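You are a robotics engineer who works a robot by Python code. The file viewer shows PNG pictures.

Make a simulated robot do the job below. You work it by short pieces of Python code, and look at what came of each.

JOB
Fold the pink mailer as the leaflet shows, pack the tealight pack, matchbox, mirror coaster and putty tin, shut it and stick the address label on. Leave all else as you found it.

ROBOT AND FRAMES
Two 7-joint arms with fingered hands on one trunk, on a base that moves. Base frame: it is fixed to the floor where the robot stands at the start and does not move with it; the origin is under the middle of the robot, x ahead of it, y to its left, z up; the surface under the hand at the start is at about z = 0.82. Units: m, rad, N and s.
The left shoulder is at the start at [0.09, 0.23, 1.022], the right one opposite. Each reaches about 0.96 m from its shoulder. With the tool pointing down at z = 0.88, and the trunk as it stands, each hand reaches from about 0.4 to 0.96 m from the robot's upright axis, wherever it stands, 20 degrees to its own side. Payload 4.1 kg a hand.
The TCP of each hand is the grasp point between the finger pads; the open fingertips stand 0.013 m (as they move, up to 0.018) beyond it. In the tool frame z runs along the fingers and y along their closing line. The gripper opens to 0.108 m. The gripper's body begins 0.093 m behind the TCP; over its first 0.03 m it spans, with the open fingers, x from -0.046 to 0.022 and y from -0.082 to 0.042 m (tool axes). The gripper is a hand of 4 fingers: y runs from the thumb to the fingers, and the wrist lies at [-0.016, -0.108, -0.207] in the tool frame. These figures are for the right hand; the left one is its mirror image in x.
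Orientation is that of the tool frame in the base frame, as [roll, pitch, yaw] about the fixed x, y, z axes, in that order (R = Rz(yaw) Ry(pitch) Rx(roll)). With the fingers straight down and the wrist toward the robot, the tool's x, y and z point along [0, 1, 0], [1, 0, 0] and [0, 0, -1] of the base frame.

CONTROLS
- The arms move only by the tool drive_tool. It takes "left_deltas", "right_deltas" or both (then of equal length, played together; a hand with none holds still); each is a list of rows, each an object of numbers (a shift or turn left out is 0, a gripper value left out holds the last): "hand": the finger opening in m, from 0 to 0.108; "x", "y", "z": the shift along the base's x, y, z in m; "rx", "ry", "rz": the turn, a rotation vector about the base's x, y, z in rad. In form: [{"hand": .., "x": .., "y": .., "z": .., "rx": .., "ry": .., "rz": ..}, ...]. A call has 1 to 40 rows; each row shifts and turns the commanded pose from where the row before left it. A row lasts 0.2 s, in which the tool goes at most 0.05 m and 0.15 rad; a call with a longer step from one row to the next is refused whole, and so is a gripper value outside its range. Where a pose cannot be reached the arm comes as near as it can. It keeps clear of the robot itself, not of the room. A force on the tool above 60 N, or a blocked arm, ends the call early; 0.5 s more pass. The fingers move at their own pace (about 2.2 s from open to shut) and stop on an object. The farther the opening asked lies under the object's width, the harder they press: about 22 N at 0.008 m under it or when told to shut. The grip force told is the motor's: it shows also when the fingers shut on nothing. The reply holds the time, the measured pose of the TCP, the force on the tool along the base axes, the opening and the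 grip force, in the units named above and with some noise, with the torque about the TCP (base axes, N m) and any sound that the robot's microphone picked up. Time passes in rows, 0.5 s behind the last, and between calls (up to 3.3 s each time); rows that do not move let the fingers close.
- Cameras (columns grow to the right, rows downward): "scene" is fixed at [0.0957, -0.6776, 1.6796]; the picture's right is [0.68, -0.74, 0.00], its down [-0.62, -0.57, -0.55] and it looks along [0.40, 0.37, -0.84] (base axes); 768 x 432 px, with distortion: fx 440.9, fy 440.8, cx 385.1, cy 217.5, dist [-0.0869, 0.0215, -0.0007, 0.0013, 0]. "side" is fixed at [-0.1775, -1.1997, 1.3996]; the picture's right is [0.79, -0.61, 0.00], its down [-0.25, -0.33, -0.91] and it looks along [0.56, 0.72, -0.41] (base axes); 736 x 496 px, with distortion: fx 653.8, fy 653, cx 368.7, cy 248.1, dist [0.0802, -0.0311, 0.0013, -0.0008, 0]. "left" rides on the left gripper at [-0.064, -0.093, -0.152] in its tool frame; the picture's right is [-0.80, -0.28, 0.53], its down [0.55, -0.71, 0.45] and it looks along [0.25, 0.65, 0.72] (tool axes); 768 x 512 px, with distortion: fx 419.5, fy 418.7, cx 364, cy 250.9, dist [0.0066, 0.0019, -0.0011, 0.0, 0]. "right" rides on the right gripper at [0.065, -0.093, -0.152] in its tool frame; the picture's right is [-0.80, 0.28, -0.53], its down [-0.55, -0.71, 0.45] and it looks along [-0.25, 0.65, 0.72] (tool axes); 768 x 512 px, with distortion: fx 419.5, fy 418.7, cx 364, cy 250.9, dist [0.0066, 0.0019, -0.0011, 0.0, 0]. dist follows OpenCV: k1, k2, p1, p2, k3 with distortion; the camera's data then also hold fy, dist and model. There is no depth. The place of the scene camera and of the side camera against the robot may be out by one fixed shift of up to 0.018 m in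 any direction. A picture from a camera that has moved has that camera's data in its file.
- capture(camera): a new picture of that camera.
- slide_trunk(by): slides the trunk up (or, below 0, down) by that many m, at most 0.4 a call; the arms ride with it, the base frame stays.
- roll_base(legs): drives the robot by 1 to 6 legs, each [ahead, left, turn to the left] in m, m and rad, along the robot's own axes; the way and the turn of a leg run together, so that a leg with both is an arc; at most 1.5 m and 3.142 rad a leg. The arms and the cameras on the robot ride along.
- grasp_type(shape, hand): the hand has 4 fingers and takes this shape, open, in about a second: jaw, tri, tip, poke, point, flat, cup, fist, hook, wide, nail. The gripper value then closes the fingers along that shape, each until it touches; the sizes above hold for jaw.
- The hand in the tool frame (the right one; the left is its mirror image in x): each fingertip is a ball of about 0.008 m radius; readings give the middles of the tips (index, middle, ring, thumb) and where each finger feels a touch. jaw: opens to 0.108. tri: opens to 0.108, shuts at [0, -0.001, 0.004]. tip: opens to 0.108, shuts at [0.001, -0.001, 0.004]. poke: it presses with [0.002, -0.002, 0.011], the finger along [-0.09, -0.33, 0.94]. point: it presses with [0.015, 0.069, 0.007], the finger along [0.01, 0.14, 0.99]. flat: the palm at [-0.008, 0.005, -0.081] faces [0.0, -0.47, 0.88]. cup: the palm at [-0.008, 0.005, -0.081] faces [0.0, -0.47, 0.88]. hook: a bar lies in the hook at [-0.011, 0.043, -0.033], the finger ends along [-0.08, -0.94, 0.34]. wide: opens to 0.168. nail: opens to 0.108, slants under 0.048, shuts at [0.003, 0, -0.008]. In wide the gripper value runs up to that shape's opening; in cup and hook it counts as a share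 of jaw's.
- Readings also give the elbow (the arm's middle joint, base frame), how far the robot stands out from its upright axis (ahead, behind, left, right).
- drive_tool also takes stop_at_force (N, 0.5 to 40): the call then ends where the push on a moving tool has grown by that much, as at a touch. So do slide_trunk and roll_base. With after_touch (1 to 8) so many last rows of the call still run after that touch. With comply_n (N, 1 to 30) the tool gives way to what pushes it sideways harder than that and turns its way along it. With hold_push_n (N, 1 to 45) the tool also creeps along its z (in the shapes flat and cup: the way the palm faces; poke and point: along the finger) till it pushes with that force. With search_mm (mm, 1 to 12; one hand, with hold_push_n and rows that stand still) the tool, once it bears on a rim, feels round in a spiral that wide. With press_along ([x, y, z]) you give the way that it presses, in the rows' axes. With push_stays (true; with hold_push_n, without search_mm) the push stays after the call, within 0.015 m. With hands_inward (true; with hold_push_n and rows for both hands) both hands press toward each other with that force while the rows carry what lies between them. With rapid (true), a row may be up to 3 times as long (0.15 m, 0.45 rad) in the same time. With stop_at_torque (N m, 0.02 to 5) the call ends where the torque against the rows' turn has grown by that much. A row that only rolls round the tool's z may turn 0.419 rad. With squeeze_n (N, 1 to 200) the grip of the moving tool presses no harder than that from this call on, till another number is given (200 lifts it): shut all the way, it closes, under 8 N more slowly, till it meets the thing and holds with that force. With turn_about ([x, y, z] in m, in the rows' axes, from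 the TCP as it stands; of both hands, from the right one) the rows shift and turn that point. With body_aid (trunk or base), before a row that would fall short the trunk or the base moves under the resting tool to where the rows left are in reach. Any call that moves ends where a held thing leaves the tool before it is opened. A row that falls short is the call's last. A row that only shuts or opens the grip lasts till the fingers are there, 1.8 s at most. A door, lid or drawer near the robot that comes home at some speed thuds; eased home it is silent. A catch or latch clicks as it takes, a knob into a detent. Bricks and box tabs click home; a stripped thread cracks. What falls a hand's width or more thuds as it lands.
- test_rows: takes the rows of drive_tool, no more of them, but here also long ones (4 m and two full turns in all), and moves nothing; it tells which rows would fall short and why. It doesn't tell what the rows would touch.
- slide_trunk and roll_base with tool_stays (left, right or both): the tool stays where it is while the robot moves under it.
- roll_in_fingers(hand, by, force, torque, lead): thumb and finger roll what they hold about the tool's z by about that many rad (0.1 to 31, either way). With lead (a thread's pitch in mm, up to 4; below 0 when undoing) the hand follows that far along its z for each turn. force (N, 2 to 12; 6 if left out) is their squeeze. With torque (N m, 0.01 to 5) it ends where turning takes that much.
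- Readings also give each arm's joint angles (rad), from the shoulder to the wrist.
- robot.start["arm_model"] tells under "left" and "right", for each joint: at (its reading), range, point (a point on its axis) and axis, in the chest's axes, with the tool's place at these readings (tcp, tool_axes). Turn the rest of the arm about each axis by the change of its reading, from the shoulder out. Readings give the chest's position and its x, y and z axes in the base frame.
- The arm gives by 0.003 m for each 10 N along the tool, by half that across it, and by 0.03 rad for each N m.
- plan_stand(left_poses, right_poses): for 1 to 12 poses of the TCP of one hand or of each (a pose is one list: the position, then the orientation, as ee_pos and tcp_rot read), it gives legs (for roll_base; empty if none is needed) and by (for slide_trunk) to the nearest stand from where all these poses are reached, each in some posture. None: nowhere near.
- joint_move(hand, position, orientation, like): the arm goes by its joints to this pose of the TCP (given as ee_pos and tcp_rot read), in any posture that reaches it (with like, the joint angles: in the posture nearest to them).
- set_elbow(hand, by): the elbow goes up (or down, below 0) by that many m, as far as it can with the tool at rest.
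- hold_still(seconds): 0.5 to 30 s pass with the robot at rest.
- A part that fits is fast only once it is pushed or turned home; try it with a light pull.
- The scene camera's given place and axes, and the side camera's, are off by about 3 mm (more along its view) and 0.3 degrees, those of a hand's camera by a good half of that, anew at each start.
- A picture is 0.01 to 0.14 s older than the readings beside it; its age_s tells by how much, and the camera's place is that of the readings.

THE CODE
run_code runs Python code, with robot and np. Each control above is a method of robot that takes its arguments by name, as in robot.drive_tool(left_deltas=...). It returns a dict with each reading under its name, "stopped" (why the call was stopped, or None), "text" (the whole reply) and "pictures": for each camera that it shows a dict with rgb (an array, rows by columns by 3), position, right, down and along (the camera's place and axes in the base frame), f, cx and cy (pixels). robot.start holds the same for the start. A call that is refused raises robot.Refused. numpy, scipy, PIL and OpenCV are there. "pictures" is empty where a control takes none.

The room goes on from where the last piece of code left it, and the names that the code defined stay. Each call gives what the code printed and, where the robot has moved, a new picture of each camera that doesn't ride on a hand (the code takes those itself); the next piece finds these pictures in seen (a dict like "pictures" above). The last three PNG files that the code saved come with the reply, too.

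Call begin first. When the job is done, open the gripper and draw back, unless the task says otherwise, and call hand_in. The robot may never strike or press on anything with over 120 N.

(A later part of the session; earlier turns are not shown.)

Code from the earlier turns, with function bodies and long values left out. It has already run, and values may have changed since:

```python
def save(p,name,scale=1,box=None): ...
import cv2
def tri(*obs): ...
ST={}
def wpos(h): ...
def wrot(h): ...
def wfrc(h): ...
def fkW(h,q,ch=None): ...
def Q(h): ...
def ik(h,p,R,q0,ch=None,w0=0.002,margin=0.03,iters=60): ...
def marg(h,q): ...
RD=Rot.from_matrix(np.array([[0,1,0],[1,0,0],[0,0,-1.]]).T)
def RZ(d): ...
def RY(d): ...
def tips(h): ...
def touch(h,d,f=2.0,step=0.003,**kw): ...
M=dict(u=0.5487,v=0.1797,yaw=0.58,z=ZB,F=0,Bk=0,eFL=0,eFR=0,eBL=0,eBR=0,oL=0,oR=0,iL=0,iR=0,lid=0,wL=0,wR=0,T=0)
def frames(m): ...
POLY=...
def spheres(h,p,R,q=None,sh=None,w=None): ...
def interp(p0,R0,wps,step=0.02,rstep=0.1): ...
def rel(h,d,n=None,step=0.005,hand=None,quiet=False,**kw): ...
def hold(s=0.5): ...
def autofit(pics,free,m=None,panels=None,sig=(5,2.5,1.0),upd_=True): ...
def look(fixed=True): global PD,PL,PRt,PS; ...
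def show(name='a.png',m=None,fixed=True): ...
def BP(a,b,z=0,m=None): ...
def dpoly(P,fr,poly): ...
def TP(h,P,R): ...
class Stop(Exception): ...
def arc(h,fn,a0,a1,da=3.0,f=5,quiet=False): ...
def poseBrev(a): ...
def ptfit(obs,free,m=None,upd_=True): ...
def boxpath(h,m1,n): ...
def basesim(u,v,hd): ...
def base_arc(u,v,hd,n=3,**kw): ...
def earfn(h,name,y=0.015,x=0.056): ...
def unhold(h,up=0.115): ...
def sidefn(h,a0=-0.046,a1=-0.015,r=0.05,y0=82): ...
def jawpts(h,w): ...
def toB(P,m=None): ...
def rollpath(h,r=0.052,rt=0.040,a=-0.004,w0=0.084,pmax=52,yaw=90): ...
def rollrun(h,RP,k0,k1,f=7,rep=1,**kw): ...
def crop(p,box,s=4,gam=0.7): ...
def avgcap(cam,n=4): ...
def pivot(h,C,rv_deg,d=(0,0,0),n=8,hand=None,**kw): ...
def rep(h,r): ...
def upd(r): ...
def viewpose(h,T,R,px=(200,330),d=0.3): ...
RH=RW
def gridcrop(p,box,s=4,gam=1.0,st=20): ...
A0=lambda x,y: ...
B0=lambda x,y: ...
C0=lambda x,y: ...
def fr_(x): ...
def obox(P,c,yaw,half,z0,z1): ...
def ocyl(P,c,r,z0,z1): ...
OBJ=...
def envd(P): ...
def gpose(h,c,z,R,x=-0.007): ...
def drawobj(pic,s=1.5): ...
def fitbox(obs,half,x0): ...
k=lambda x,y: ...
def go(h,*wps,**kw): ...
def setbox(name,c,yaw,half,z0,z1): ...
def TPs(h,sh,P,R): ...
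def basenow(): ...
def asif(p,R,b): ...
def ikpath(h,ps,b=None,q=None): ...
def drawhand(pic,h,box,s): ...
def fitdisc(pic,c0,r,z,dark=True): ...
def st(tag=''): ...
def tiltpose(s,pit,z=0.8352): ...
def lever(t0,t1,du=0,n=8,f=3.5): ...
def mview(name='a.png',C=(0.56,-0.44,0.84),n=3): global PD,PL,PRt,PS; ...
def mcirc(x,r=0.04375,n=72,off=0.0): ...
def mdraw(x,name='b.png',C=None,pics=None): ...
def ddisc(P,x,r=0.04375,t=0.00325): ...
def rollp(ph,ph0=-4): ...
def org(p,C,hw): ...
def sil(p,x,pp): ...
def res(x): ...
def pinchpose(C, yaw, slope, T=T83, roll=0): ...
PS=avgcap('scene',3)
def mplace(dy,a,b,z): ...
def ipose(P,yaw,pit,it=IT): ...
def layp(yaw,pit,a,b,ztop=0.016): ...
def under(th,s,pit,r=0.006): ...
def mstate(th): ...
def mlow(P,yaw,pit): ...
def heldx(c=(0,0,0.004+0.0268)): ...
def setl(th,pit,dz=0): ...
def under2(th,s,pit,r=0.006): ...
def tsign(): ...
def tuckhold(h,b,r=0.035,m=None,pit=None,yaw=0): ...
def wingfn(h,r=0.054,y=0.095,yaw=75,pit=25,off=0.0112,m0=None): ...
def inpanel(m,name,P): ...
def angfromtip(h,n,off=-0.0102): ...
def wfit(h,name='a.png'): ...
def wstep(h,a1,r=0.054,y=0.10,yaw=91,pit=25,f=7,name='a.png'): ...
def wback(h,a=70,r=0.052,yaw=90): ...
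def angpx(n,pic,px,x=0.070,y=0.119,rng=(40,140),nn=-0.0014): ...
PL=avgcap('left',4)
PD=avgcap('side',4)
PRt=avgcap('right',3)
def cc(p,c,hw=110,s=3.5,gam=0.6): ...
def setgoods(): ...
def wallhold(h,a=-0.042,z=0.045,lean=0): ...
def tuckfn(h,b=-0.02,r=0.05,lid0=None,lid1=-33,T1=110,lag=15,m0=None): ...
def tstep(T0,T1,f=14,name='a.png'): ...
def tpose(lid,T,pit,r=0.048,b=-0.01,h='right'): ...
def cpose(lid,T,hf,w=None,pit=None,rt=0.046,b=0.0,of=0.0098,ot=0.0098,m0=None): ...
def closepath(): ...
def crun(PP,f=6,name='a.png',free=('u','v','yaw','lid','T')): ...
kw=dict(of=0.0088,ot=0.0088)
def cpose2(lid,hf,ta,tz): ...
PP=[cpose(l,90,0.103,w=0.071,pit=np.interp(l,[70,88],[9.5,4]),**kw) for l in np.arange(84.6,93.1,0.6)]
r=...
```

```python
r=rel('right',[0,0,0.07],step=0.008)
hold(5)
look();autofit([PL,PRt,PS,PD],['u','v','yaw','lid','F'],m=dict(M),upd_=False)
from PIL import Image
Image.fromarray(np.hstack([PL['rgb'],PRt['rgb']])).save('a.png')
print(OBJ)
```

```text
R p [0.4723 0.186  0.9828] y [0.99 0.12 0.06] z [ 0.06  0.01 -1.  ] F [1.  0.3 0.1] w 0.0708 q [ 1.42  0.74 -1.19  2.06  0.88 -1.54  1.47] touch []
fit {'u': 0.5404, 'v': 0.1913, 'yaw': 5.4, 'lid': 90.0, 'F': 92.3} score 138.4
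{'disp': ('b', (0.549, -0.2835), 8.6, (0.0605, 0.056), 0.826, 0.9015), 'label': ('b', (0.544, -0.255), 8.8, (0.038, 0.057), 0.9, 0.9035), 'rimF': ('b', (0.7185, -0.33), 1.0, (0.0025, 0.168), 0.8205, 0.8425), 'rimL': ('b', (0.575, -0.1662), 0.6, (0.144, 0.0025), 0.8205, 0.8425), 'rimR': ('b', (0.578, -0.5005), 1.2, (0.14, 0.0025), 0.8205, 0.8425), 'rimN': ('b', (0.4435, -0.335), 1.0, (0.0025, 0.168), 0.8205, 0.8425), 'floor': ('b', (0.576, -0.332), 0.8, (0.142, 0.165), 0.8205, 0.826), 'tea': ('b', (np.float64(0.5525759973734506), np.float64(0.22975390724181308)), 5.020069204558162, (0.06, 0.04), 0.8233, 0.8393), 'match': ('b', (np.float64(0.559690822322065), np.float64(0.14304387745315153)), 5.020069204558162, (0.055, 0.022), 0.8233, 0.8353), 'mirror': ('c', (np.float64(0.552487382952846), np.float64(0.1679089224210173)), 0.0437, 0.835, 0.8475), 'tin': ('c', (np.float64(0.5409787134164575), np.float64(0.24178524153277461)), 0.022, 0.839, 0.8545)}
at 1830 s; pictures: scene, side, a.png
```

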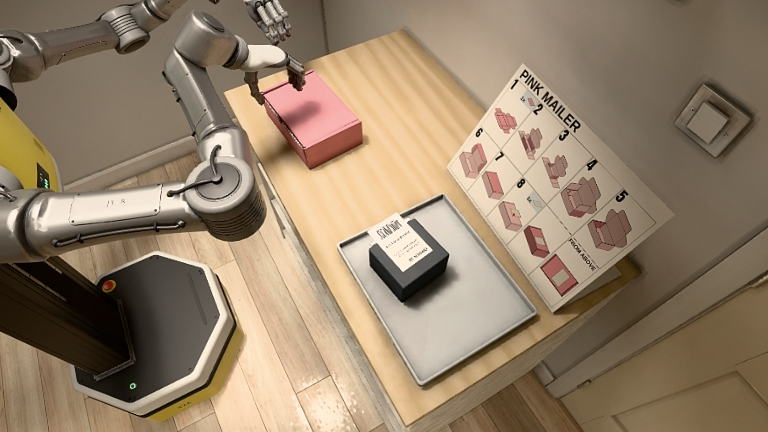

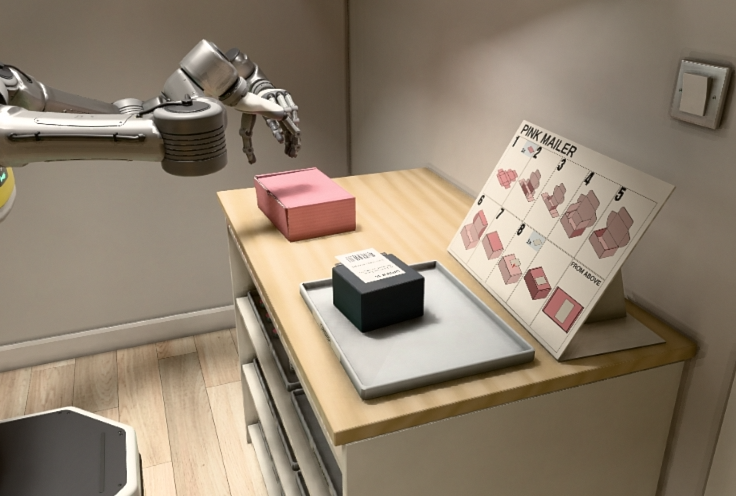

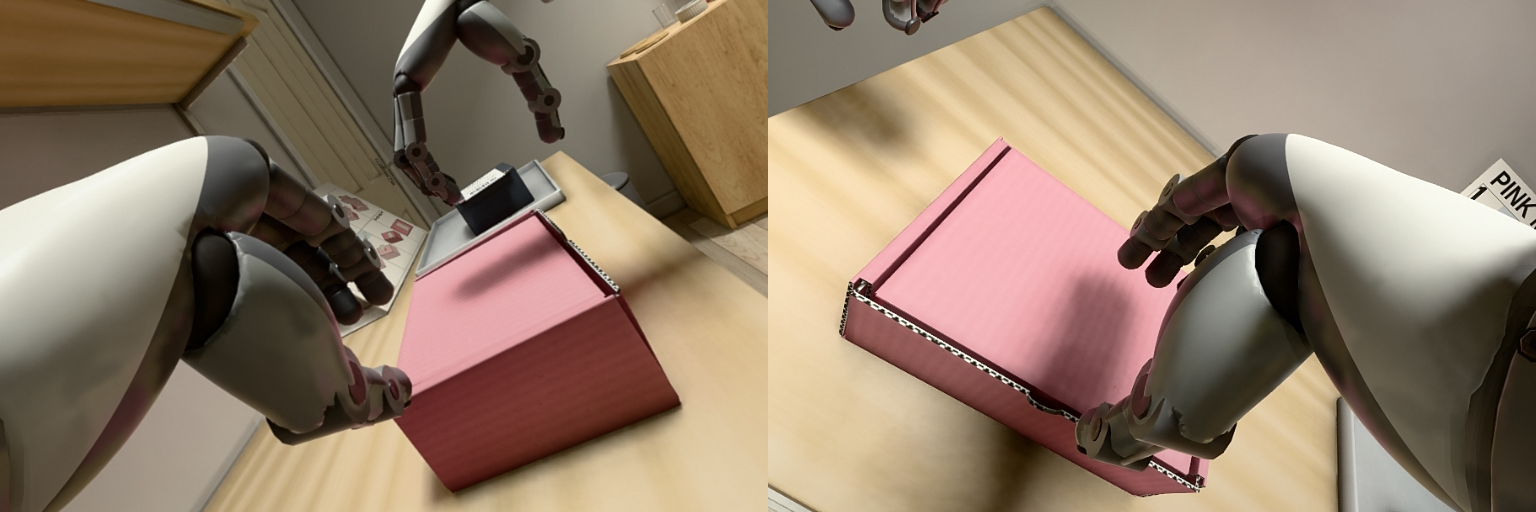

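```python
M.update(u=0.5415,v=0.1895,yaw=5.2,F=89,lid=91,T=90)
for k_ in ('tea','match','mirror','tin'): OBJ.pop(k_,None)
print(Q('left'),Q('right'),wpos('left'),ST.get('chest_position'),[k for k in ST.keys()])
def evalpose(h,p,R,b,q0,sh='jaw',w=0.03,ps=None):
    ps=ps or interp(wpos(h),wrot(h),[(p+np.array([0,0,0.1]),R),(p,R)],0.05,0.2)
    q,mm,me=ikpath(h,ps,b=b,q=q0)
    pa,Ra=asif(p,R,b);P,r,N=spheres(h,pa,Ra,q,sh,w)
    b0=basenow();P=np.array([b[0],b[1],0])+RZ(b[2]-b0[2]).apply(P-[b0[0],b0[1],0])
    D=envd(P);fr=frames(M);D['box']=np.min([dpoly(P,fr[k_],POLY[k_]) for k_ in POLY],0)
    out={k_:(int(round(1e3*(d-r).min())),N[int((d-r).argmin())]) for k_,d in D.items() if (d-r).min()<0.03 and k_!='label'}
    return np.round(q,2),round(marg(h,q),2),me,out
LC=np.array([0.5365,-0.208,0.902])
for b in [(-0.09,0.1,0),(-0.09,0.0,0),(-0.09,-0.15,0),(-0.09,0.1,-25),(-0.09,0.25,-40),(-0.15,-0.1,-10),(-0.05,-0.3,0)]:
    for pit in (45,60):
        print(b,pit,evalpose('left',LC,RH('left',80.8,pit),b,Q('left')))
```

```text
[ 0.843  0.763 -0.227  1.426  2.021 -1.255 -0.906] [ 1.421  0.738 -1.19   2.059  0.88  -1.543  1.473] [0.5452 0.3831 0.9738] None ['stopped', 'time_s', 'left_ee_pos', 'left_tcp_rot', 'left_contact_force', 'left_wrist_torque', 'left_grip_width', 'left_finger_force', 'left_shape', 'left_fingertips', 'left_joint angles', 'left_elbow', 'right_ee_pos', 'right_tcp_rot', 'right_contact_force', 'right_wrist_torque', 'right_grip_width', 'right_finger_force', 'right_shape', 'right_fingertips', 'right_joint angles', 'right_elbow', 'trunk travel left (down, up)', 'robot x, y, heading', 'stands out', 'chest position', 'chest axes', "right joints allow a turn about the tool's z of", 'taken', 'right hand out of reach, approached as far as the arm can', "left joints allow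 a turn about the tool's z of", 'left_mean force', 'right_mean force', 'left_touch', 'stopped in row 11 (left hand)', 'right_touch', 'stopped in row 12 (right hand)', 'stopped in row 7 (left hand)', 'left_still pressing with', 'stopped in row 13 (right hand)', 'stopped in row 9 (left hand)', 'stopped in row 12 (left hand)', 'stopped in row 13 (left hand)', 'stopped in row 9 (right hand)', 'stopped in row 10 (left hand)', 'right_still pressing with', 'stopped in row 8 (right hand)', 'stopped in row 8 (left hand)', 'the right wrist leant on something, up to 5 N', 'stopped in row 10 (right hand)', 'stopped in row 7 (right hand)', 'heard', 'stopped in row 15 (right hand)', 'stopped in row 17 (right hand)', 'stopped in row 11 (right hand)', 'stopped in row 1 (right hand)', 'stopped in row 14 (right hand)', 'stopped in row 6 (right hand)', 'stopped in row 3 (right hand)']
(-0.09, 0.1, 0) 45 (array([ 1.01,  0.07, -0.85,  1.41,  1.3 , -0.5 , -0.43]), 0.47, 0.0001, {'disp': (6, 'idxTIP'), 'box': (5, 'fore')})
(-0.09, 0.1, 0) 60 (array([ 0.87, -0.  , -0.67,  1.35,  1.71, -0.48, -1.01]), 0.4, 0.0002, {'table': (9, 'elbow'), 'disp': (11, 'idxTIP'), 'box': (-42, 'fore')})
(-0.09, 0.0, 0) 45 (array([ 0.9 ,  0.28, -0.8 ,  1.64,  1.38, -0.56, -0.45]), 0.68, 0.0001, {'disp': (6, 'idxTIP'), 'box': (1, 'fore')})
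(-0.09, 0.0, 0) 60 (array([ 0.76,  0.19, -0.63,  1.57,  1.74, -0.55, -0.95]), 0.6, 0.0001, {'table': (-1, 'elbow'), 'disp': (11, 'idxTIP'), 'box': (-39, 'fore')})
(-0.09, -0.15, 0) 45 (array([ 0.76,  0.56, -0.63,  1.81,  1.68, -0.69, -0.64]), 0.7, 0.0001, {'disp': (6, 'idxTIP'), 'box': (5, 'fore')})
(-0.09, -0.15, 0) 60 (array([ 0.62,  0.43, -0.46,  1.72,  1.95, -0.72, -1.02]), 0.79, 0.0001, {'table': (10, 'elbow'), 'disp': (11, 'idxTIP'), 'box': (-32, 'fore')})
(-0.09, 0.1, -25) 45 (array([ 0.73,  0.61, -0.79,  1.84,  0.78, -0.4 ,  0.2 ]), 0.67, 0.0001, {'table': (6, 'upper'), 'disp': (6, 'idxTIP'), 'box': (-39, 'elbow')})
(-0.09, 0.1, -25) 60 (array([ 0.62,  0.56, -0.74,  1.8 ,  0.95, -0.12, -0.1 ]), 0.71, 0.0001, {'table': (-29, 'upper'), 'disp': (11, 'idxTIP'), 'box': (-46, 'fore')})
(-0.09, 0.25, -40) 45 (array([ 1.44,  0.89, -1.6 ,  1.7 ,  2.66,  0.41, -0.98]), 0.21, 0.0001, {'disp': (6, 'idxTIP')})
(-0.09, 0.25, -40) 60 (array([ 0.93,  0.81, -1.01,  1.7 ,  2.33,  0.29, -1.14]), 0.53, 0.0001, {'disp': (11, 'idxTIP'), 'box': (-30, 'fore')})
(-0.15, -0.1, -10) 45 (array([ 0.76,  0.62, -0.56,  1.71,  1.69, -0.66, -0.66]), 0.8, 0.0001, {'disp': (6, 'idxTIP'), 'box': (7, 'fore')})
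(-0.15, -0.1, -10) 60 (array([ 0.63,  0.48, -0.36,  1.62,  1.96, -0.7 , -1.05]), 0.88, 0.0001, {'table': (14, 'elbow'), 'disp': (11, 'idxTIP'), 'box': (-32, 'fore')})
(-0.05, -0.3, 0) 45 (array([ 0.85,  1.09, -0.87,  1.88,  2.57, -0.56, -1.26]), 0.3, 0.0784, {'disp': (6, 'idxTIP')})
(-0.05, -0.3, 0) 60 (array([ 0.62,  0.93, -0.6 ,  1.77,  2.7 , -0.71, -1.48]), 0.16, 0.0841, {'disp': (11, 'idxTIP'), 'box': (-27, 'fore')})
at 1830 s; pictures: none, as the robot has not moved
```

```python
for b in [(-0.12,-0.05,0),(-0.12,-0.15,0),(-0.2,-0.1,0),(-0.2,-0.2,0),(-0.2,-0.1,-10)]:
    for yaw,pit in ((60,55),(50,60),(50,70),(35,70)):
        print(b,yaw,pit,evalpose('left',LC+[-0.015,0,0],RH('left',yaw,pit),b,Q('left')))
print()
for b in [(-0.2,-0.1,0),(-0.2,-0.2,10),(-0.15,-0.25,20),(-0.25,-0.1,10)]:
    for yaw,pit in ((-25,50),(-35,55),(-50,55)):
        print(b,yaw,pit,evalpose('left',BP(-0.047,-0.03,0.10),RH('left',yaw,pit),b,Q('left')))
```

```text
(-0.12, -0.05, 0) 60 55 (array([ 0.6 ,  0.2 , -0.73,  1.8 ,  0.59, -0.42,  0.02]), 0.6, 0.0002, {'table': (25, 'fore'), 'disp': (10, 'idxTIP')})
(-0.12, -0.05, 0) 50 60 (array([ 0.45,  0.02, -0.66,  1.79,  0.26, -0.39,  0.07]), 0.42, 0.0002, {'table': (28, 'fore'), 'disp': (11, 'idxTIP')})
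(-0.12, -0.05, 0) 50 70 (array([ 0.4 ,  0.  , -0.64,  1.75,  0.47, -0.16, -0.19]), 0.41, 0.0002, {'table': (-4, 'wrist'), 'disp': (14, 'idxTIP'), 'rimL': (26, 'thumb1')})
(-0.12, -0.05, 0) 35 70 (array([ 0.22, -0.29, -0.55,  1.69, -0.05, -0.15, -0.09]), 0.11, 0.0001, {'table': (6, 'wrist'), 'disp': (14, 'idxTIP'), 'rimL': (26, 'thumb1')})
(-0.12, -0.15, 0) 60 55 (array([ 0.57,  0.48, -0.72,  1.94,  0.78, -0.33,  0.01]), 0.58, 0.0001, {'disp': (10, 'idxTIP')})
(-0.12, -0.15, 0) 50 60 (array([ 0.41,  0.27, -0.62,  1.95,  0.44, -0.37,  0.06]), 0.57, 0.0002, {'table': (29, 'fore'), 'disp': (11, 'idxTIP')})
(-0.12, -0.15, 0) 50 70 (array([ 0.36,  0.25, -0.6 ,  1.91,  0.67, -0.15, -0.21]), 0.6, 0.0002, {'table': (-4, 'wrist'), 'disp': (14, 'idxTIP'), 'rimL': (26, 'thumb1')})
(-0.12, -0.15, 0) 35 70 (array([ 0.19, -0.07, -0.5 ,  1.91,  0.2 , -0.24, -0.15]), 0.33, 0.0002, {'table': (6, 'wrist'), 'disp': (14, 'idxTIP'), 'rimL': (26, 'thumb1')})
(-0.2, -0.1, 0) 60 55 (array([ 0.61, -0.19, -0.03,  1.61,  0.99, -0.95, -0.81]), 0.21, 0.0234, {'disp': (10, 'idxTIP')})
(-0.2, -0.1, 0) 50 60 (array([ 0.5 , -0.27, -0.07,  1.68,  0.85, -0.77, -0.81]), 0.13, 0.0206, {'disp': (11, 'idxTIP')})
(-0.2, -0.1, 0) 50 70 (array([ 0.48, -0.32,  0.04,  1.63,  1.16, -0.76, -1.15]), 0.08, 0.0211, {'table': (-4, 'wrist'), 'disp': (14, 'idxTIP'), 'rimL': (26, 'thumb1')})
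(-0.2, -0.1, 0) 35 70 (array([ 0.38, -0.26, -0.3 ,  1.66,  0.62, -0.28, -0.67]), 0.15, 0.0146, {'table': (6, 'wrist'), 'disp': (14, 'idxTIP'), 'rimL': (26, 'thumb1')})
(-0.2, -0.2, 0) 60 55 (array([ 1.87, -0.23,  2.56,  1.44, -0.3 , -1.8 , -2.14]), 0.0, 0.0796, {'disp': (10, 'idxTIP')})
(-0.2, -0.2, 0) 50 60 (array([ 0.48, -0.18,  0.1 ,  1.78,  0.99, -0.96, -0.86]), 0.22, 0.0749, {'disp': (11, 'idxTIP')})
(-0.2, -0.2, 0) 50 70 (array([ 1.79, -0.33,  2.56,  1.56,  0.13, -1.9 , -2.14]), 0.01, 0.0752, {'table': (-4, 'wrist'), 'disp': (14, 'idxTIP'), 'rimL': (26, 'thumb1')})
(-0.2, -0.2, 0) 35 70 (array([ 0.34, -0.31,  0.04,  1.83,  0.95, -0.64, -1.02]), 0.09, 0.0747, {'table': (6, 'wrist'), 'disp': (14, 'idxTIP'), 'rimL': (26, 'thumb1')})
(-0.2, -0.1, -10) 60 55 (array([ 0.62,  0.55, -0.67,  1.77,  0.76, -0.24,  0.08]), 0.75, 0.0002, {'disp': (10, 'idxTIP')})
(-0.2, -0.1, -10) 50 60 (array([ 0.46,  0.29, -0.48,  1.79,  0.45, -0.32,  0.06]), 0.69, 0.0001, {'disp': (11, 'idxTIP')})
(-0.2, -0.1, -10) 50 70 (array([ 0.91,  0.78, -1.17,  1.83,  2.  ,  0.61, -0.92]), 0.69, 0.0001, {'table': (-4, 'wrist'), 'disp': (14, 'idxTIP'), 'rimL': (26, 'thumb1')})
(-0.2, -0.1, -10) 35 70 (array([ 0.98,  0.74, -1.26,  1.89,  2.27,  0.96, -1.22]), 0.59, 0.0002, {'table': (6, 'wrist'), 'disp': (14, 'idxTIP'), 'rimL': (26, 'thumb1')})

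(-0.2, -0.1, 0) -25 50 (array([ 0.99,  0.12, -2.57,  0.03,  2.86,  1.15, -0.11]), 0.0, 0.3464, {'table': (-164, 'wrist'), 'box': (-6, 'thumbTIP')})
(-0.2, -0.1, 0) -35 55 (array([ 2.05, -0.4 ,  2.57,  2.05,  0.53, -0.82, -2.2 ]), 0.0, 0.0706, {'box': (-7, 'thumbTIP')})
(-0.2, -0.1, 0) -50 55 (array([ 2.06, -0.4 ,  2.57,  1.94,  0.82, -0.5 , -2.46]), 0.0, 0.1008, {'box': (-7, 'thumbTIP')})
(-0.2, -0.2, 10) -25 50 (array([ 0.45, -0.23,  0.04,  1.78, -0.71, -0.72,  0.37]), 0.17, 0.0926, {'box': (-6, 'thumbTIP')})
(-0.2, -0.2, 10) -35 55 (array([ 0.47, -0.4 ,  0.2 ,  1.64, -1.23, -0.52,  0.68]), 0.0, 0.0942, {'box': (-7, 'thumbTIP')})
(-0.2, -0.2, 10) -50 55 (array([ 0.53, -0.35,  0.14,  1.47, -1.62, -0.8 ,  1.1 ]), 0.05, 0.0941, {'box': (-7, 'thumbTIP')})
(-0.15, -0.25, 20) -25 50 (array([ 0.44, -0.29, -0.01,  1.81, -0.54, -0.71,  0.2 ]), 0.11, 0.1155, {'box': (-6, 'thumbTIP')})
(-0.15, -0.25, 20) -35 55 (array([ 2.03, -0.4 ,  2.57,  1.89,  0.36, -1.  , -2.14]), 0.0, 0.1171, {'box': (-7, 'thumbTIP')})
(-0.15, -0.25, 20) -50 55 (array([ 2.05, -0.4 ,  2.57,  1.79,  0.52, -0.66, -2.28]), 0.0, 0.117, {'box': (-7, 'thumbTIP')})
(-0.25, -0.1, 10) -25 50 (array([ 0.54, -0.34, -0.01,  1.52, -1.06, -0.69,  0.67]), 0.06, 0.0728, {'box': (-6, 'thumbTIP')})
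(-0.25, -0.1, 10) -35 55 (array([ 0.55, -0.35, -0.01,  1.39, -1.49, -0.73,  1.08]), 0.06, 0.074, {'box': (-7, 'thumbTIP')})
(-0.25, -0.1, 10) -50 55 (array([ 0.67, -0.36,  0.01,  1.18, -1.7 , -1.03,  1.3 ]), 0.04, 0.0738, {'box': (-7, 'thumbTIP')})
at 1830 s; pictures: none, as the robot has not moved
```

```python
def RL(head,tilt,off,h='left'):
    # label long axis heading 'head' (deg), sloping down by tilt; hand turned by off (ccw from above) in the label plane
    return RZ(head)*RY(tilt)*RZ(off)*RY(-90)*RD
print(np.round((RL(-80.8,35,0)*RH('left',80.8,55).inv()).magnitude(),4))
qs=np.array([0.6,0.2,-0.73,1.8,0.59,-0.42,0.02])
for b in [(-0.12,-0.05,0),(-0.14,0.0,-10),(-0.14,-0.1,0)]:
    for tilt,off in ((35,15),(35,20),(30,25),(40,10),(40,15)):
        R=RL(-80.8,tilt,off);print(b,tilt,off,evalpose('left',LC,R,b,qs,ps=[(LC,R)]*3))
print()
for b in [(-0.2,0.0,10),(-0.2,-0.1,15),(-0.18,-0.2,20),(-0.18,-0.1,25),(-0.15,-0.2,30),(-0.2,0.0,20)]:
    for tilt,off in ((30,15),(30,20)):
        R=RL(5.2,tilt,off);p=BP(-0.047,-0.02,0.115);print(b,tilt,off,evalpose('left',p,R,b,qs,ps=[(p,R)]*3))
```

```text
0.0
(-0.12, -0.05, 0) 35 15 (array([ 0.83,  0.42, -0.96,  1.71,  0.92, -0.14, -0.14]), 0.8, 0.0, {'table': (30, 'elbow'), 'disp': (8, 'idxTIP'), 'box': (-2, 'fore')})
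(-0.12, -0.05, 0) 35 20 (array([ 0.73,  0.33, -0.86,  1.73,  0.73, -0.23, -0.13]), 0.73, 0.0, {'table': (22, 'fore'), 'disp': (8, 'idxTIP'), 'box': (14, 'wrist')})
(-0.12, -0.05, 0) 30 25 (array([ 0.62,  0.24, -0.8 ,  1.72,  0.58, -0.17, -0.15]), 0.65, 0.0001, {'table': (8, 'fore'), 'disp': (9, 'idxTIP'), 'box': (23, 'wrist')})
(-0.12, -0.05, 0) 40 10 (array([ 0.97,  0.5 , -1.08,  1.71,  1.16, -0.14, -0.18]), 0.81, 0.0, {'disp': (7, 'idxTIP'), 'box': (4, 'fore')})
(-0.12, -0.05, 0) 40 15 (array([ 0.84,  0.41, -0.94,  1.73,  0.9 , -0.26, -0.12]), 0.78, 0.0, {'disp': (6, 'idxTIP'), 'box': (9, 'fore')})
(-0.14, 0.0, -10) 35 15 (array([ 0.71,  0.43, -0.79,  1.72,  0.78, -0.22, -0.1 ]), 0.79, 0.0, {'table': (12, 'elbow'), 'disp': (8, 'idxTIP'), 'box': (-4, 'fore')})
(-0.14, 0.0, -10) 35 20 (array([ 0.64,  0.34, -0.72,  1.74,  0.6 , -0.29, -0.09]), 0.74, 0.0001, {'table': (12, 'fore'), 'disp': (8, 'idxTIP'), 'box': (13, 'fore')})
(-0.14, 0.0, -10) 30 25 (array([ 0.55,  0.24, -0.66,  1.72,  0.47, -0.22, -0.12]), 0.64, 0.0, {'table': (2, 'fore'), 'disp': (9, 'idxTIP'), 'box': (23, 'wrist')})
(-0.14, 0.0, -10) 40 10 (array([ 0.83,  0.51, -0.88,  1.72,  0.97, -0.25, -0.1 ]), 0.8, 0.0, {'table': (30, 'elbow'), 'disp': (7, 'idxTIP'), 'box': (0, 'fore')})
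(-0.14, 0.0, -10) 40 15 (array([ 0.74,  0.43, -0.79,  1.74,  0.76, -0.33, -0.07]), 0.77, 0.0, {'table': (16, 'elbow'), 'disp': (6, 'idxTIP'), 'box': (7, 'fore')})
(-0.14, -0.1, 0) 35 15 (array([ 0.93,  0.6 , -1.1 ,  1.72,  1.13,  0.03, -0.18]), 0.79, 0.0, {'disp': (8, 'idxTIP'), 'box': (1, 'fore')})
(-0.14, -0.1, 0) 35 20 (array([ 0.78,  0.49, -0.92,  1.75,  0.89, -0.12, -0.16]), 0.77, 0.0, {'disp': (8, 'idxTIP'), 'box': (14, 'wrist')})
(-0.14, -0.1, 0) 30 25 (array([ 0.66,  0.39, -0.83,  1.74,  0.72, -0.09, -0.17]), 0.77, 0.0, {'table': (16, 'fore'), 'disp': (9, 'idxTIP'), 'box': (23, 'wrist')})
(-0.14, -0.1, 0) 40 10 (array([ 1.24,  0.69, -1.46,  1.7 ,  1.38,  0.22, -0.15]), 0.81, 0.0, {'disp': (7, 'idxTIP'), 'box': (15, 'wrist')})
(-0.14, -0.1, 0) 40 15 (array([ 0.92,  0.58, -1.04,  1.74,  1.11, -0.12, -0.19]), 0.77, 0.0, {'disp': (6, 'idxTIP'), 'box': (14, 'fore')})

(-0.2, 0.0, 10) 30 15 (array([ 0.32, -0.4 , -0.22,  1.63, -1.32, -0.5 ,  0.75]), 0.0, 0.0, {'box': (7, 'thumbTIP')})
(-0.2, 0.0, 10) 30 20 (array([ 0.33, -0.4 , -0.22,  1.58, -1.48, -0.55,  0.85]), 0.0, 0.0, {'box': (7, 'thumbTIP')})
(-0.2, -0.1, 15) 30 15 (array([ 0.37, -0.4 , -0.1 ,  1.67, -0.92, -0.39,  0.36]), 0.0, 0.0, {'box': (7, 'thumbTIP')})
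(-0.2, -0.1, 15) 30 20 (array([ 0.37, -0.4 , -0.09,  1.61, -1.2 , -0.4 ,  0.58]), 0.0, 0.0001, {'box': (7, 'thumbTIP')})
(-0.18, -0.2, 20) 30 15 (array([ 0.41, -0.27, -0.08,  1.73, -0.51, -0.44,  0.1 ]), 0.13, 0.0, {'box': (7, 'thumbTIP')})
(-0.18, -0.2, 20) 30 20 (array([ 0.42, -0.37, -0.02,  1.68, -0.69, -0.38,  0.12]), 0.03, 0.0001, {'box': (7, 'thumbTIP')})
(-0.18, -0.1, 25) 30 15 (array([ 0.37, -0.4 , -0.29,  1.56, -1.02, -0.4 ,  0.54]), 0.0, 0.0, {'box': (7, 'thumbTIP')})
(-0.18, -0.1, 25) 30 20 (array([ 0.38, -0.4 , -0.29,  1.51, -1.26, -0.43,  0.73]), 0.0, 0.0001, {'box': (7, 'thumbTIP')})
(-0.15, -0.2, 30) 30 15 (array([ 0.4 , -0.36, -0.21,  1.68, -0.48, -0.41,  0.06]), 0.04, 0.0, {'box': (7, 'thumbTIP')})
(-0.15, -0.2, 30) 30 20 (array([ 0.39, -0.4 , -0.2 ,  1.61, -0.74, -0.36,  0.21]), 0.0, 0.0001, {'box': (7, 'thumbTIP')})
(-0.2, 0.0, 20) 30 15 (array([ 0.39, -0.4 , -0.38,  1.47, -1.36, -0.54,  0.9 ]), 0.0, 0.0, {'box': (7, 'thumbTIP')})
(-0.2, 0.0, 20) 30 20 (array([ 0.41, -0.4 , -0.39,  1.42, -1.49, -0.61,  0.98]), 0.0, 0.0001, {'box': (7, 'thumbTIP')})
at 1830 s; pictures: none, as the robot has not moved
```

```python
BN=(-0.15,-0.08,0)
T0=np.array([0.535,-0.21,0.9])
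for yaw,pit in ((0,20),(10,25),(15,15),(-10,25)):
    p,R=viewpose('right',T0,RH('right',yaw,pit),px=(220,300),d=0.28)
    print(yaw,pit,np.round(p,3),evalpose('right',p,R,BN,Q('right'),ps=[(p,R)]*3))
r=rel('right',[0,0,0.04],step=0.02)
r=rel('left',[0,0,0.06],step=0.02)
basesim(*BN)
print(ST['trunk travel left (down, up)'],ST['stands out'],ST['chest position'])
```

```text
0 20 [ 0.472 -0.265  0.982] (array([ 1.16,  1.19, -1.19,  2.39,  0.47, -1.42,  1.57]), 0.13, 0.0, {})
10 25 [ 0.476 -0.276  0.977] (array([ 1.03,  1.28, -1.15,  2.37,  0.32, -1.13,  1.47]), 0.14, 0.0, {})
15 15 [ 0.496 -0.277  0.988] (array([ 1.13,  1.27, -1.09,  2.26,  0.72, -1.08,  1.21]), 0.25, 0.0002, {})
-10 25 [ 0.457 -0.252  0.977] (array([ 1.21,  1.07, -1.32,  2.43,  0.33, -1.71,  1.77]), 0.08, 0.0, {})
R p [0.4723 0.1855 1.0223] y [0.99 0.12 0.06] z [ 0.06  0.01 -1.  ] F [ 0.   0.5 -0.2] w 0.0708 q [ 1.48  0.76 -1.15  2.05  0.96 -1.57  1.45] touch []
L p [0.543  0.3839 1.0346] y [ 0.14 -0.75  0.64] z [ 0.11 -0.63 -0.77] F [-0.2  0.8  0.7] w 0.0274 q [ 0.91  0.8  -0.21  1.45  2.03 -1.27 -0.81] touch []
left {'table': (0.165, 'elbow', 1.0), 'box': (0.106, 'thumbTIP', 0.29)}
right {'table': (0.188, 'thumbTIP', 0.0), 'disp': (0.161, 'ringTIP', 1.0), 'label': (0.14, 'ringTIP', 1.0), 'rimL': (0.178, 'thumbTIP', 1.0), 'rimN': (0.179, 'thumbTIP', 1.0), 'floor': (0.195, 'thumbTIP', 1.0), 'box': (0.108, 'idxTIP', 0.43)}
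[-0.612, 0.328] [0.756, 0.289, 0.541, 0.438] [-0.0961, 0.2437, 1.1116]
at 1832 s; pictures: scene, side
```

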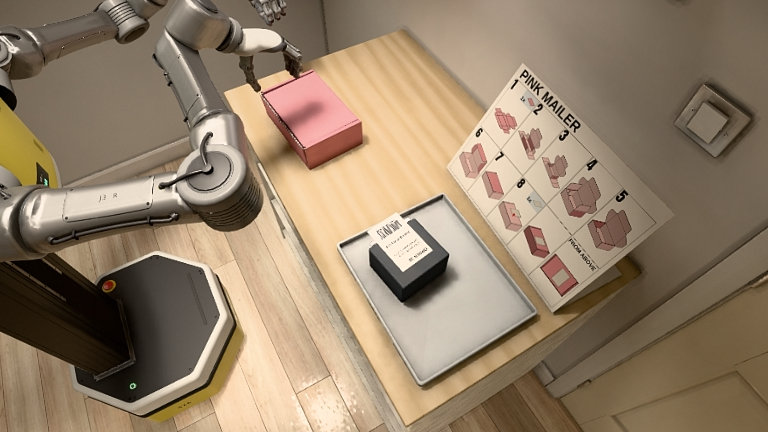

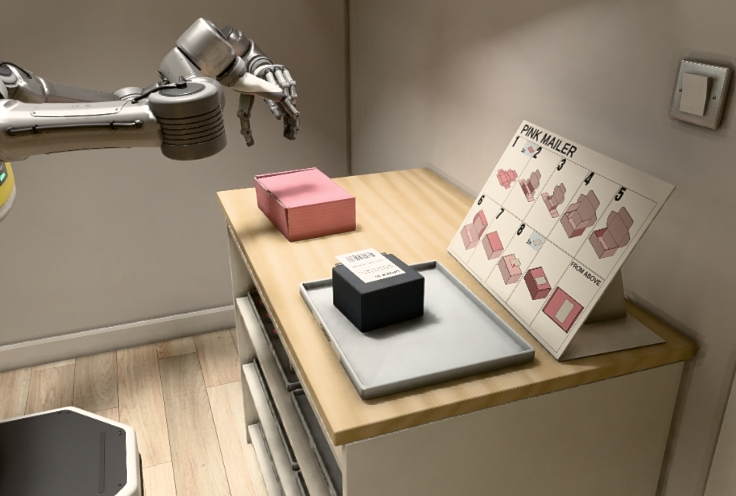

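```python
r=base_arc(-0.17,-0.08,0,n=1)
p,R=viewpose('right',T0,RH('right',15,20),px=(220,300),d=0.27)
r=go('right',(p,R))
PRt=avgcap('right',3);PL=avgcap('left',3)
Image.fromarray(np.hstack([PL['rgb'],PRt['rgb']])).save('a.png')
```

```text
base [-0.1708 -0.0792  0.    ] 0.3993788075360588 None
  chk right n 7 jm 0.28  disp:56(thumbTIP@6)
R p [ 0.4947 -0.2778  0.9728] y [0.91 0.24 0.34] z [ 0.33  0.09 -0.94] F [-0.9 -0.3 -0.2] w 0.0708 q [ 1.08  1.25 -1.09  2.24  0.57 -1.03  1.25] touch []
at 1837 s; pictures: scene, side, a.png
```

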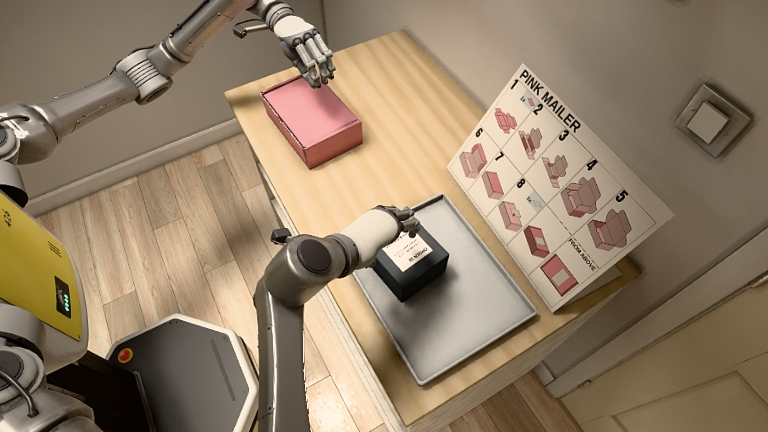

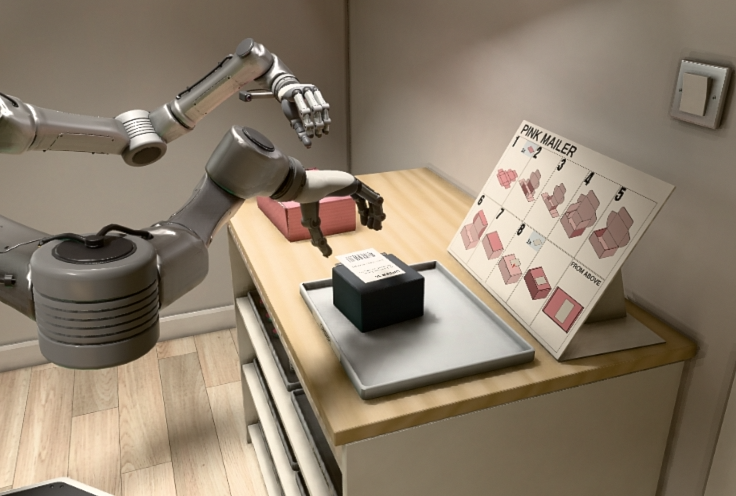

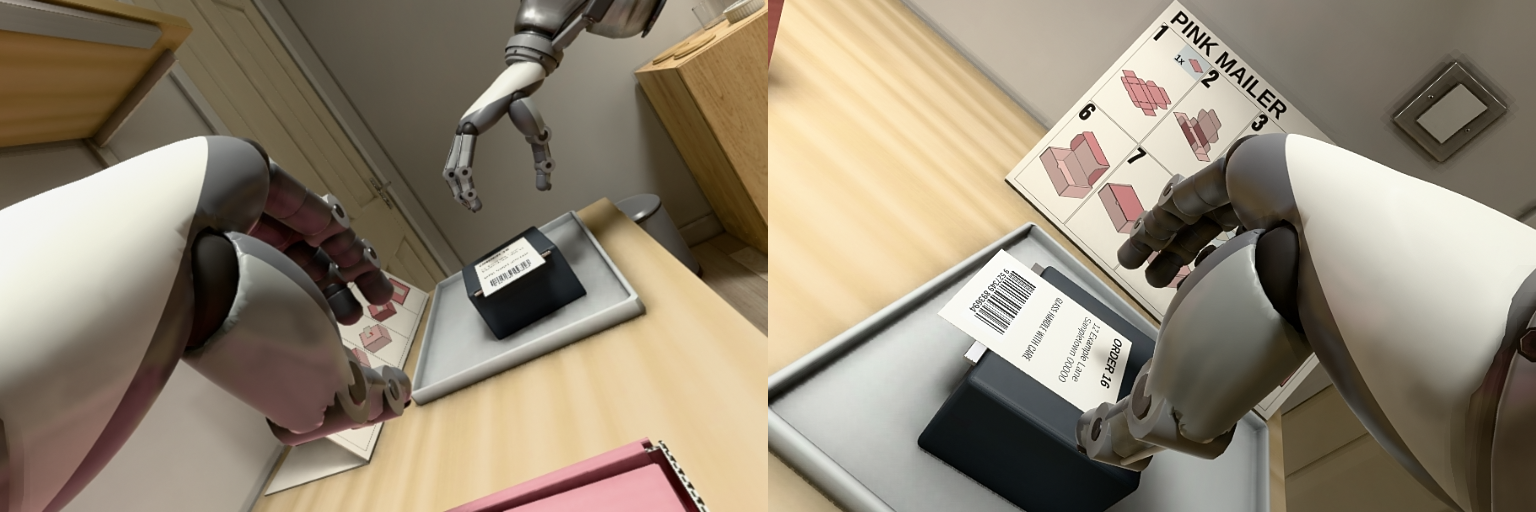

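```python
V1,V2=PRt,PL
a=gridcrop(PRt,(150,230,390,430),4,0.8);b=gridcrop(PL,(450,215,600,340),6.4,0.8)
print(a.shape,b.shape)
save(np.hstack([a[:800],b[:800]]),'a.png')
```

```text
(800, 960, 3) (800, 960, 3)
at 1837 s; pictures: a.png
```

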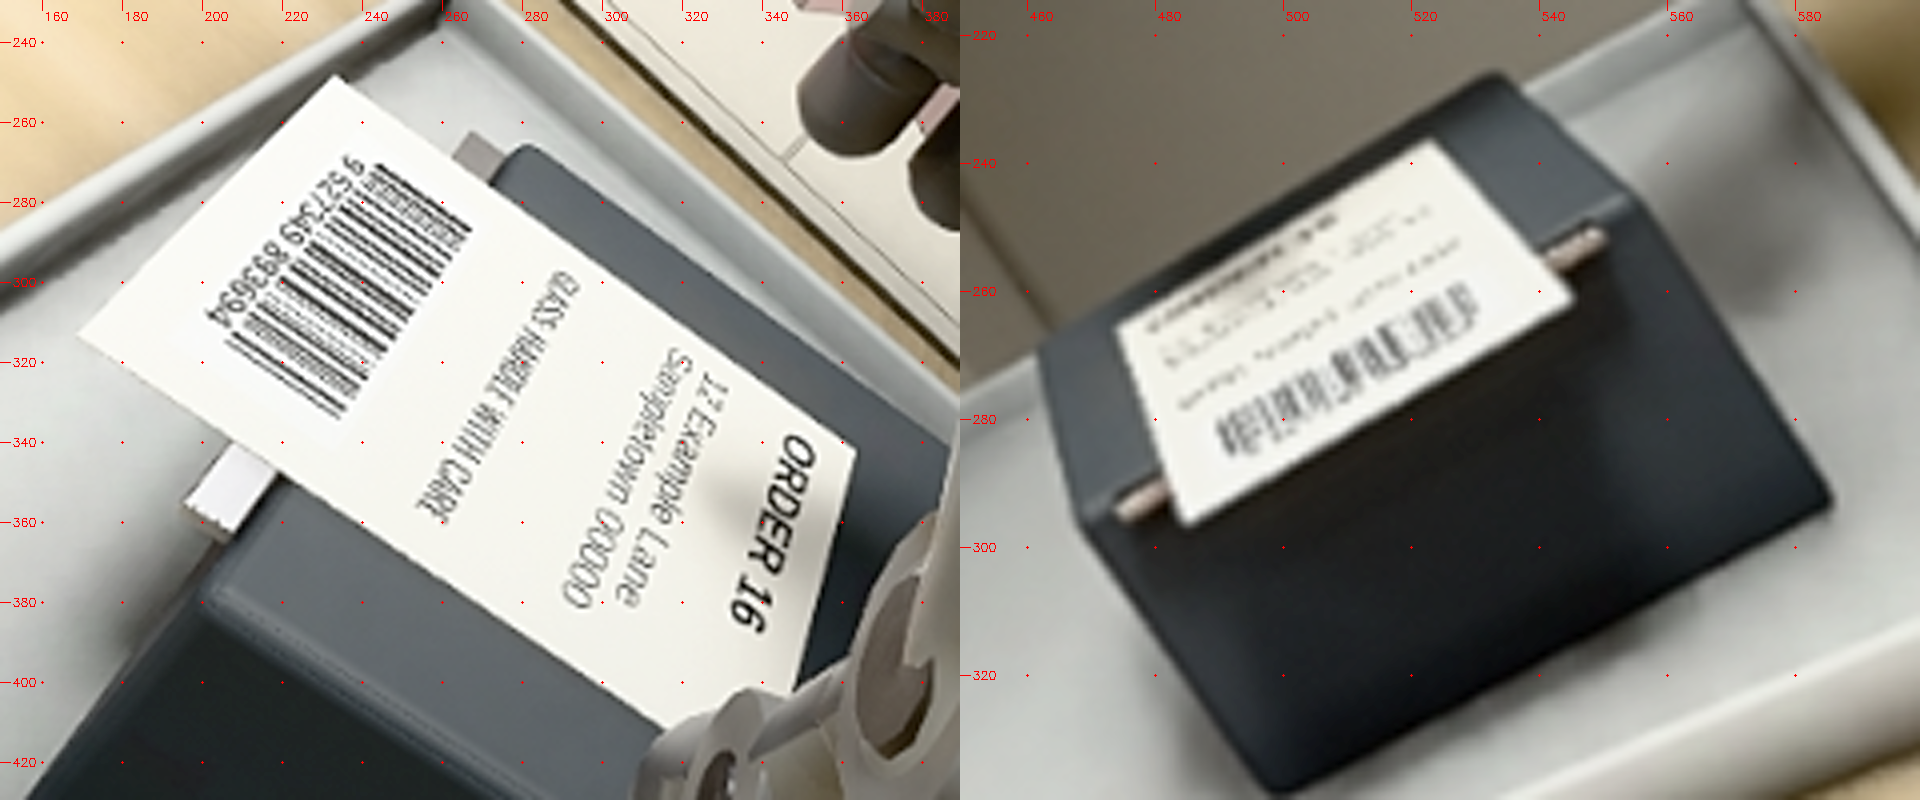

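```python
for nm,a,b in (('ff',(233,247.8),(484.5,296.8)),('fn',(168.7,313.5),(545.7,261)),('bf',(363.8,342),(473.7,265.3)),('barn',(195,355),(549.5,249.5)),('barf',(267,262),(473.5,293))):
    X,e=tri((V1,a),(V2,b));print(nm,np.round(X,4),e)
p,R=viewpose('right',T0+[0,-0.02,0],RH('right',10,45),px=(200,300),d=0.33)
print(p)
r=go('right',(p,R))
PRt=avgcap('right',3);V3=PRt
save(np.hstack([PRt['rgb'],cv2.resize(gridcrop(PRt,(100,220,340,380),4,0.8),(768,512))]),'a.png')
```

```text
ff [ 0.572  -0.1918  0.9024] [0.0007, 0.0007]
fn [ 0.4958 -0.2039  0.9028] [0.0007, 0.0007]
bf [ 0.5887 -0.3046  0.9039] [0.0001, 0.0001]
barn [ 0.4877 -0.2294  0.9026] [0.0004, 0.0004]
barf [ 0.586  -0.2141  0.903 ] [0.0002, 0.0002]
[ 0.4114 -0.3173  0.971 ]
  chk right n 4 jm 0.07  
R p [ 0.4125 -0.3179  0.9744] y [0.69 0.12 0.71] z [ 0.7   0.12 -0.7 ] F [ 0.6 -0.2 -0.1] w 0.0708 q [ 0.53  1.35 -0.92  2.44 -0.34 -1.01  1.65] touch []
at 1838 s; pictures: scene, side, a.png
```

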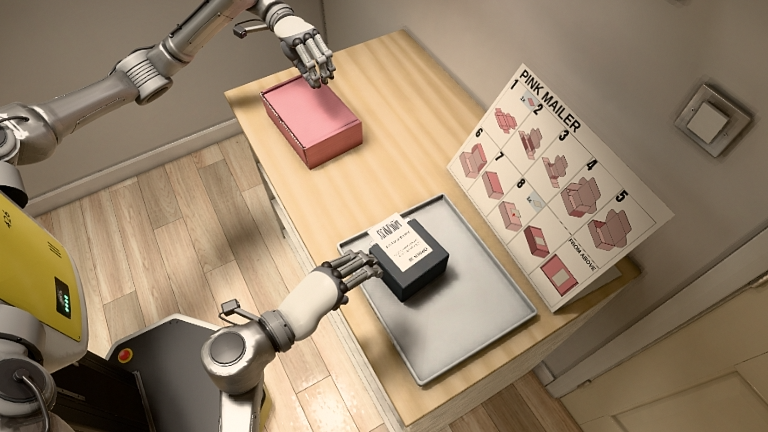

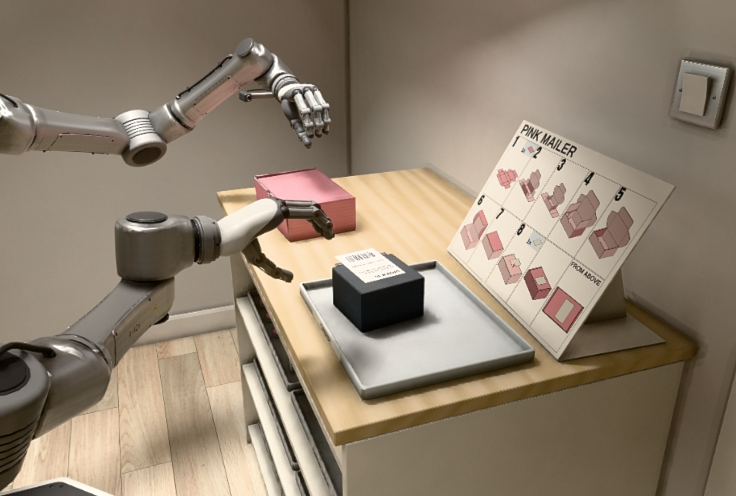

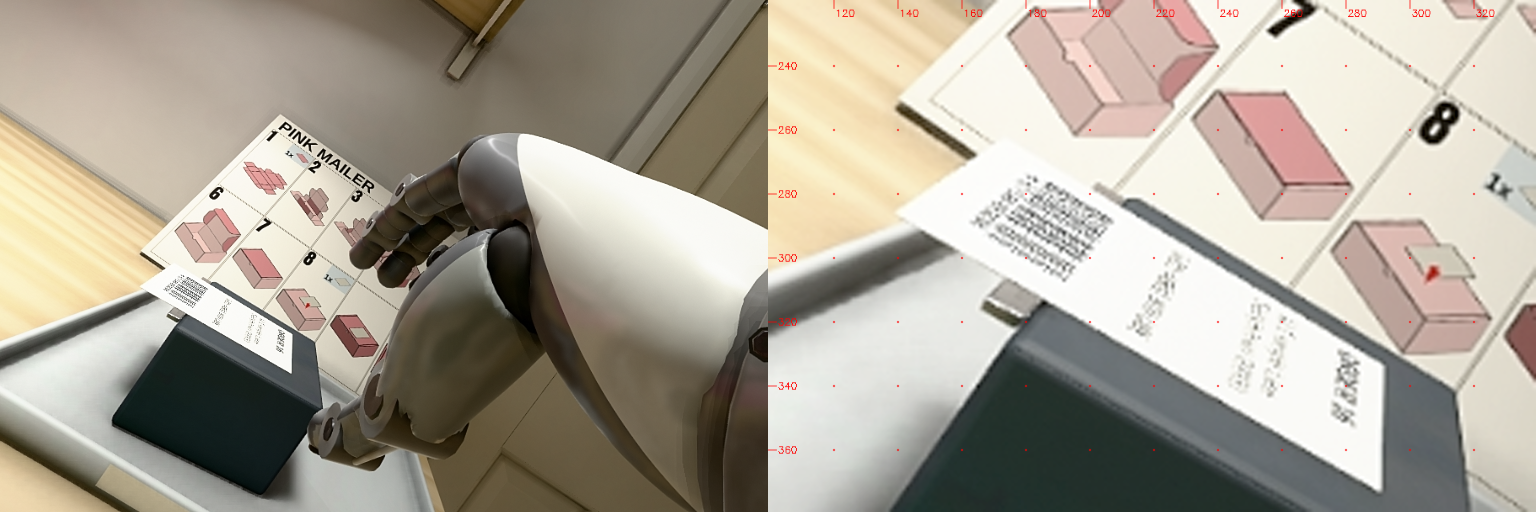

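```python
def scan(h,p,R,b,sh='jaw',w=0.02,n=40,seed=0):
    rng=np.random.default_rng(seed);out=[]
    pa,Ra=asif(p,R,b);b0=basenow()
    for i in range(n):
        q0=np.array([rng.uniform(0.3,1.8),rng.uniform(0,1.3),rng.uniform(-1.8,0),1.7,rng.uniform(-2.6,2.6),rng.uniform(-1.2,1.2),rng.uniform(-2,2)])
        q,e=ik(h,pa,Ra,q0,margin=0.1)
        if e>1e-3:continue
        P,r,N=spheres(h,pa,Ra,q,sh,w);P=np.array([b[0],b[1],0])+RZ(b[2]-b0[2]).apply(P-[b0[0],b0[1],0])
        k=[j for j,x in enumerate(N) if x in('upper','elbow','fore','wrist')];P=P[k];r=r[k]
        D=envd(P);fr=frames(M);bx=np.min([dpoly(P,fr[k_],POLY[k_]) for k_ in POLY],0)
        el=fkW(h,q)[2][3]
        out.append((round(el[2],3),np.round(q,2).tolist(),round(marg(h,q),2),int(1e3*(D['table']-r).min()),int(1e3*(bx-r).min())))
    out.sort();return out
LAB=dict(c=np.array([0.5339,-0.1978,0.9026]),head=-81.2)
e_=np.array([np.cos(np.radians(LAB['head'])),np.sin(np.radians(LAB['head'])),0])
LP=LAB['c']+0.013*e_+[0,0,0.002]
for x in scan('left',LP,RL(LAB['head'],33,22),basenow())[::2]: print(x)
print()
for x in scan('left',BP(-0.044,-0.02,0.11),RL(5.2,28,22),(-0.2,-0.1,15))[::2]: print(x)
print(ST['left_elbow'],Q('left'))
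```

```text
(np.float64(0.801), [0.59, -0.16, -0.11, 1.63, 1.1, -0.9, -1.04], 0.24, 26, 17)
(np.float64(0.807), [0.62, 0.06, -0.36, 1.64, 1.2, -0.65, -0.89], 0.46, 24, 17)
(np.float64(0.819), [0.66, 0.16, -0.48, 1.65, 1.23, -0.52, -0.81], 0.56, 25, 17)
(np.float64(0.852), [0.76, 0.29, -0.75, 1.3, -0.79, 0.31, 1.33], 0.69, 13, 17)
(np.float64(0.855), [0.77, 0.31, -0.78, 1.31, -0.71, 0.29, 1.28], 0.71, 15, 17)
(np.float64(0.86), [0.77, 0.35, -0.75, 1.65, 1.21, -0.24, -0.58], 0.75, 32, 17)
(np.float64(0.872), [0.81, 0.37, -0.92, 1.38, -0.31, 0.18, 0.98], 0.77, 21, 17)
(np.float64(0.88), [0.82, 0.41, -0.88, 1.64, 1.06, -0.11, -0.36], 0.81, 36, 17)
(np.float64(0.88), [0.84, 0.4, -0.98, 1.45, -0.0, 0.12, 0.71], 0.8, 26, 17)
(np.float64(0.882), [0.84, 0.41, -0.99, 1.47, 0.08, 0.11, 0.63], 0.81, 27, 17)
(np.float64(0.887), [0.84, 0.43, -0.93, 1.62, 0.91, -0.06, -0.18], 0.83, 36, 17)
(np.float64(0.887), [0.85, 0.43, -0.94, 1.62, 0.87, -0.04, -0.14], 0.83, 36, 17)
(np.float64(0.889), [0.85, 0.43, -0.99, 1.56, 0.53, 0.03, 0.21], 0.83, 33, 17)
(np.float64(0.964), [1.04, 0.55, -1.0, 1.57, 2.64, -0.03, -1.68], 0.22, 46, 17)
(np.float64(0.964), [1.04, 0.56, -1.02, 1.61, 2.4, 0.02, -1.44], 0.47, 46, 17)
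(np.float64(0.99), [1.12, 0.57, -1.1, 1.38, -2.76, -0.2, -2.49], 0.1, 46, 15)
(np.float64(0.99), [1.12, 0.57, -1.1, 1.38, -2.76, -0.2, -2.49], 0.1, 46, 15)
(np.float64(0.997), [1.14, 0.6, -1.25, 1.66, 1.94, 0.23, -0.89], 0.85, 46, 17)
(np.float64(1.031), [1.24, 0.59, -1.36, 1.29, -2.21, -0.37, -2.88], 0.12, 46, 15)

(np.float64(0.762), [0.39, -0.15, -0.12, 1.92, 2.42, 0.62, -2.87], 0.13, 75, 88)
(np.float64(0.762), [0.4, -0.1, -0.16, 1.92, 2.4, 0.67, -2.8], 0.2, 75, 88)
(np.float64(0.773), [0.38, -0.3, -0.16, 1.58, -1.35, -0.46, 0.82], 0.1, 75, 88)
(np.float64(0.773), [0.38, -0.3, -0.16, 1.58, -1.35, -0.46, 0.82], 0.1, 75, 88)
(np.float64(0.773), [0.38, -0.3, -0.16, 1.58, -1.35, -0.46, 0.82], 0.1, 75, 88)
(np.float64(0.773), [0.38, -0.3, -0.16, 1.58, -1.35, -0.46, 0.82], 0.1, 75, 88)
(np.float64(0.773), [0.38, -0.3, -0.16, 1.58, -1.35, -0.46, 0.82], 0.1, 75, 88)
(np.float64(0.782), [0.52, 0.12, -0.57, 1.6, -1.12, -0.9, 1.08], 0.52, 75, 88)
(np.float64(0.797), [0.57, 0.21, -0.68, 1.61, -1.06, -1.0, 1.15], 0.61, 75, 88)
(np.float64(0.819), [0.64, 0.31, -0.8, 1.62, -0.99, -1.11, 1.23], 0.71, 75, 88)
(np.float64(0.864), [0.77, 0.44, -1.01, 1.64, -0.87, -1.28, 1.38], 0.73, 75, 88)
(np.float64(0.903), [0.85, 0.53, -0.88, 1.93, 2.49, 1.39, -2.05], 0.37, 75, 88)
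(np.float64(0.932), [0.96, 0.56, -1.3, 1.67, -0.7, -1.46, 1.57], 0.55, 75, 88)
(np.float64(0.979), [1.1, 0.61, -1.49, 1.69, -0.59, -1.55, 1.7], 0.45, 75, 88)
(np.float64(1.007), [1.15, 0.64, -1.24, 1.91, 2.66, 1.6, -1.75], 0.2, 75, 88)
(np.float64(1.015), [1.17, 0.64, -1.27, 1.91, 2.68, 1.62, -1.72], 0.19, 75, 88)
(np.float64(1.038), [1.24, 0.65, -1.36, 1.9, 2.72, 1.65, -1.65], 0.14, 75, 88)
(np.float64(1.248), [2.0, 0.21, -2.39, 1.71, -2.74, 1.68, -0.63], 0.12, 75, 88)
(np.float64(1.252), [2.04, 0.14, -2.47, 1.69, -2.66, 1.64, -0.54], 0.1, 75, 88)
[0.3118, 0.3012, 0.9947] [ 0.927  0.796 -0.208  1.438  2.03  -1.279 -0.801]
at 1838 s; pictures: none, as the robot has not moved
```

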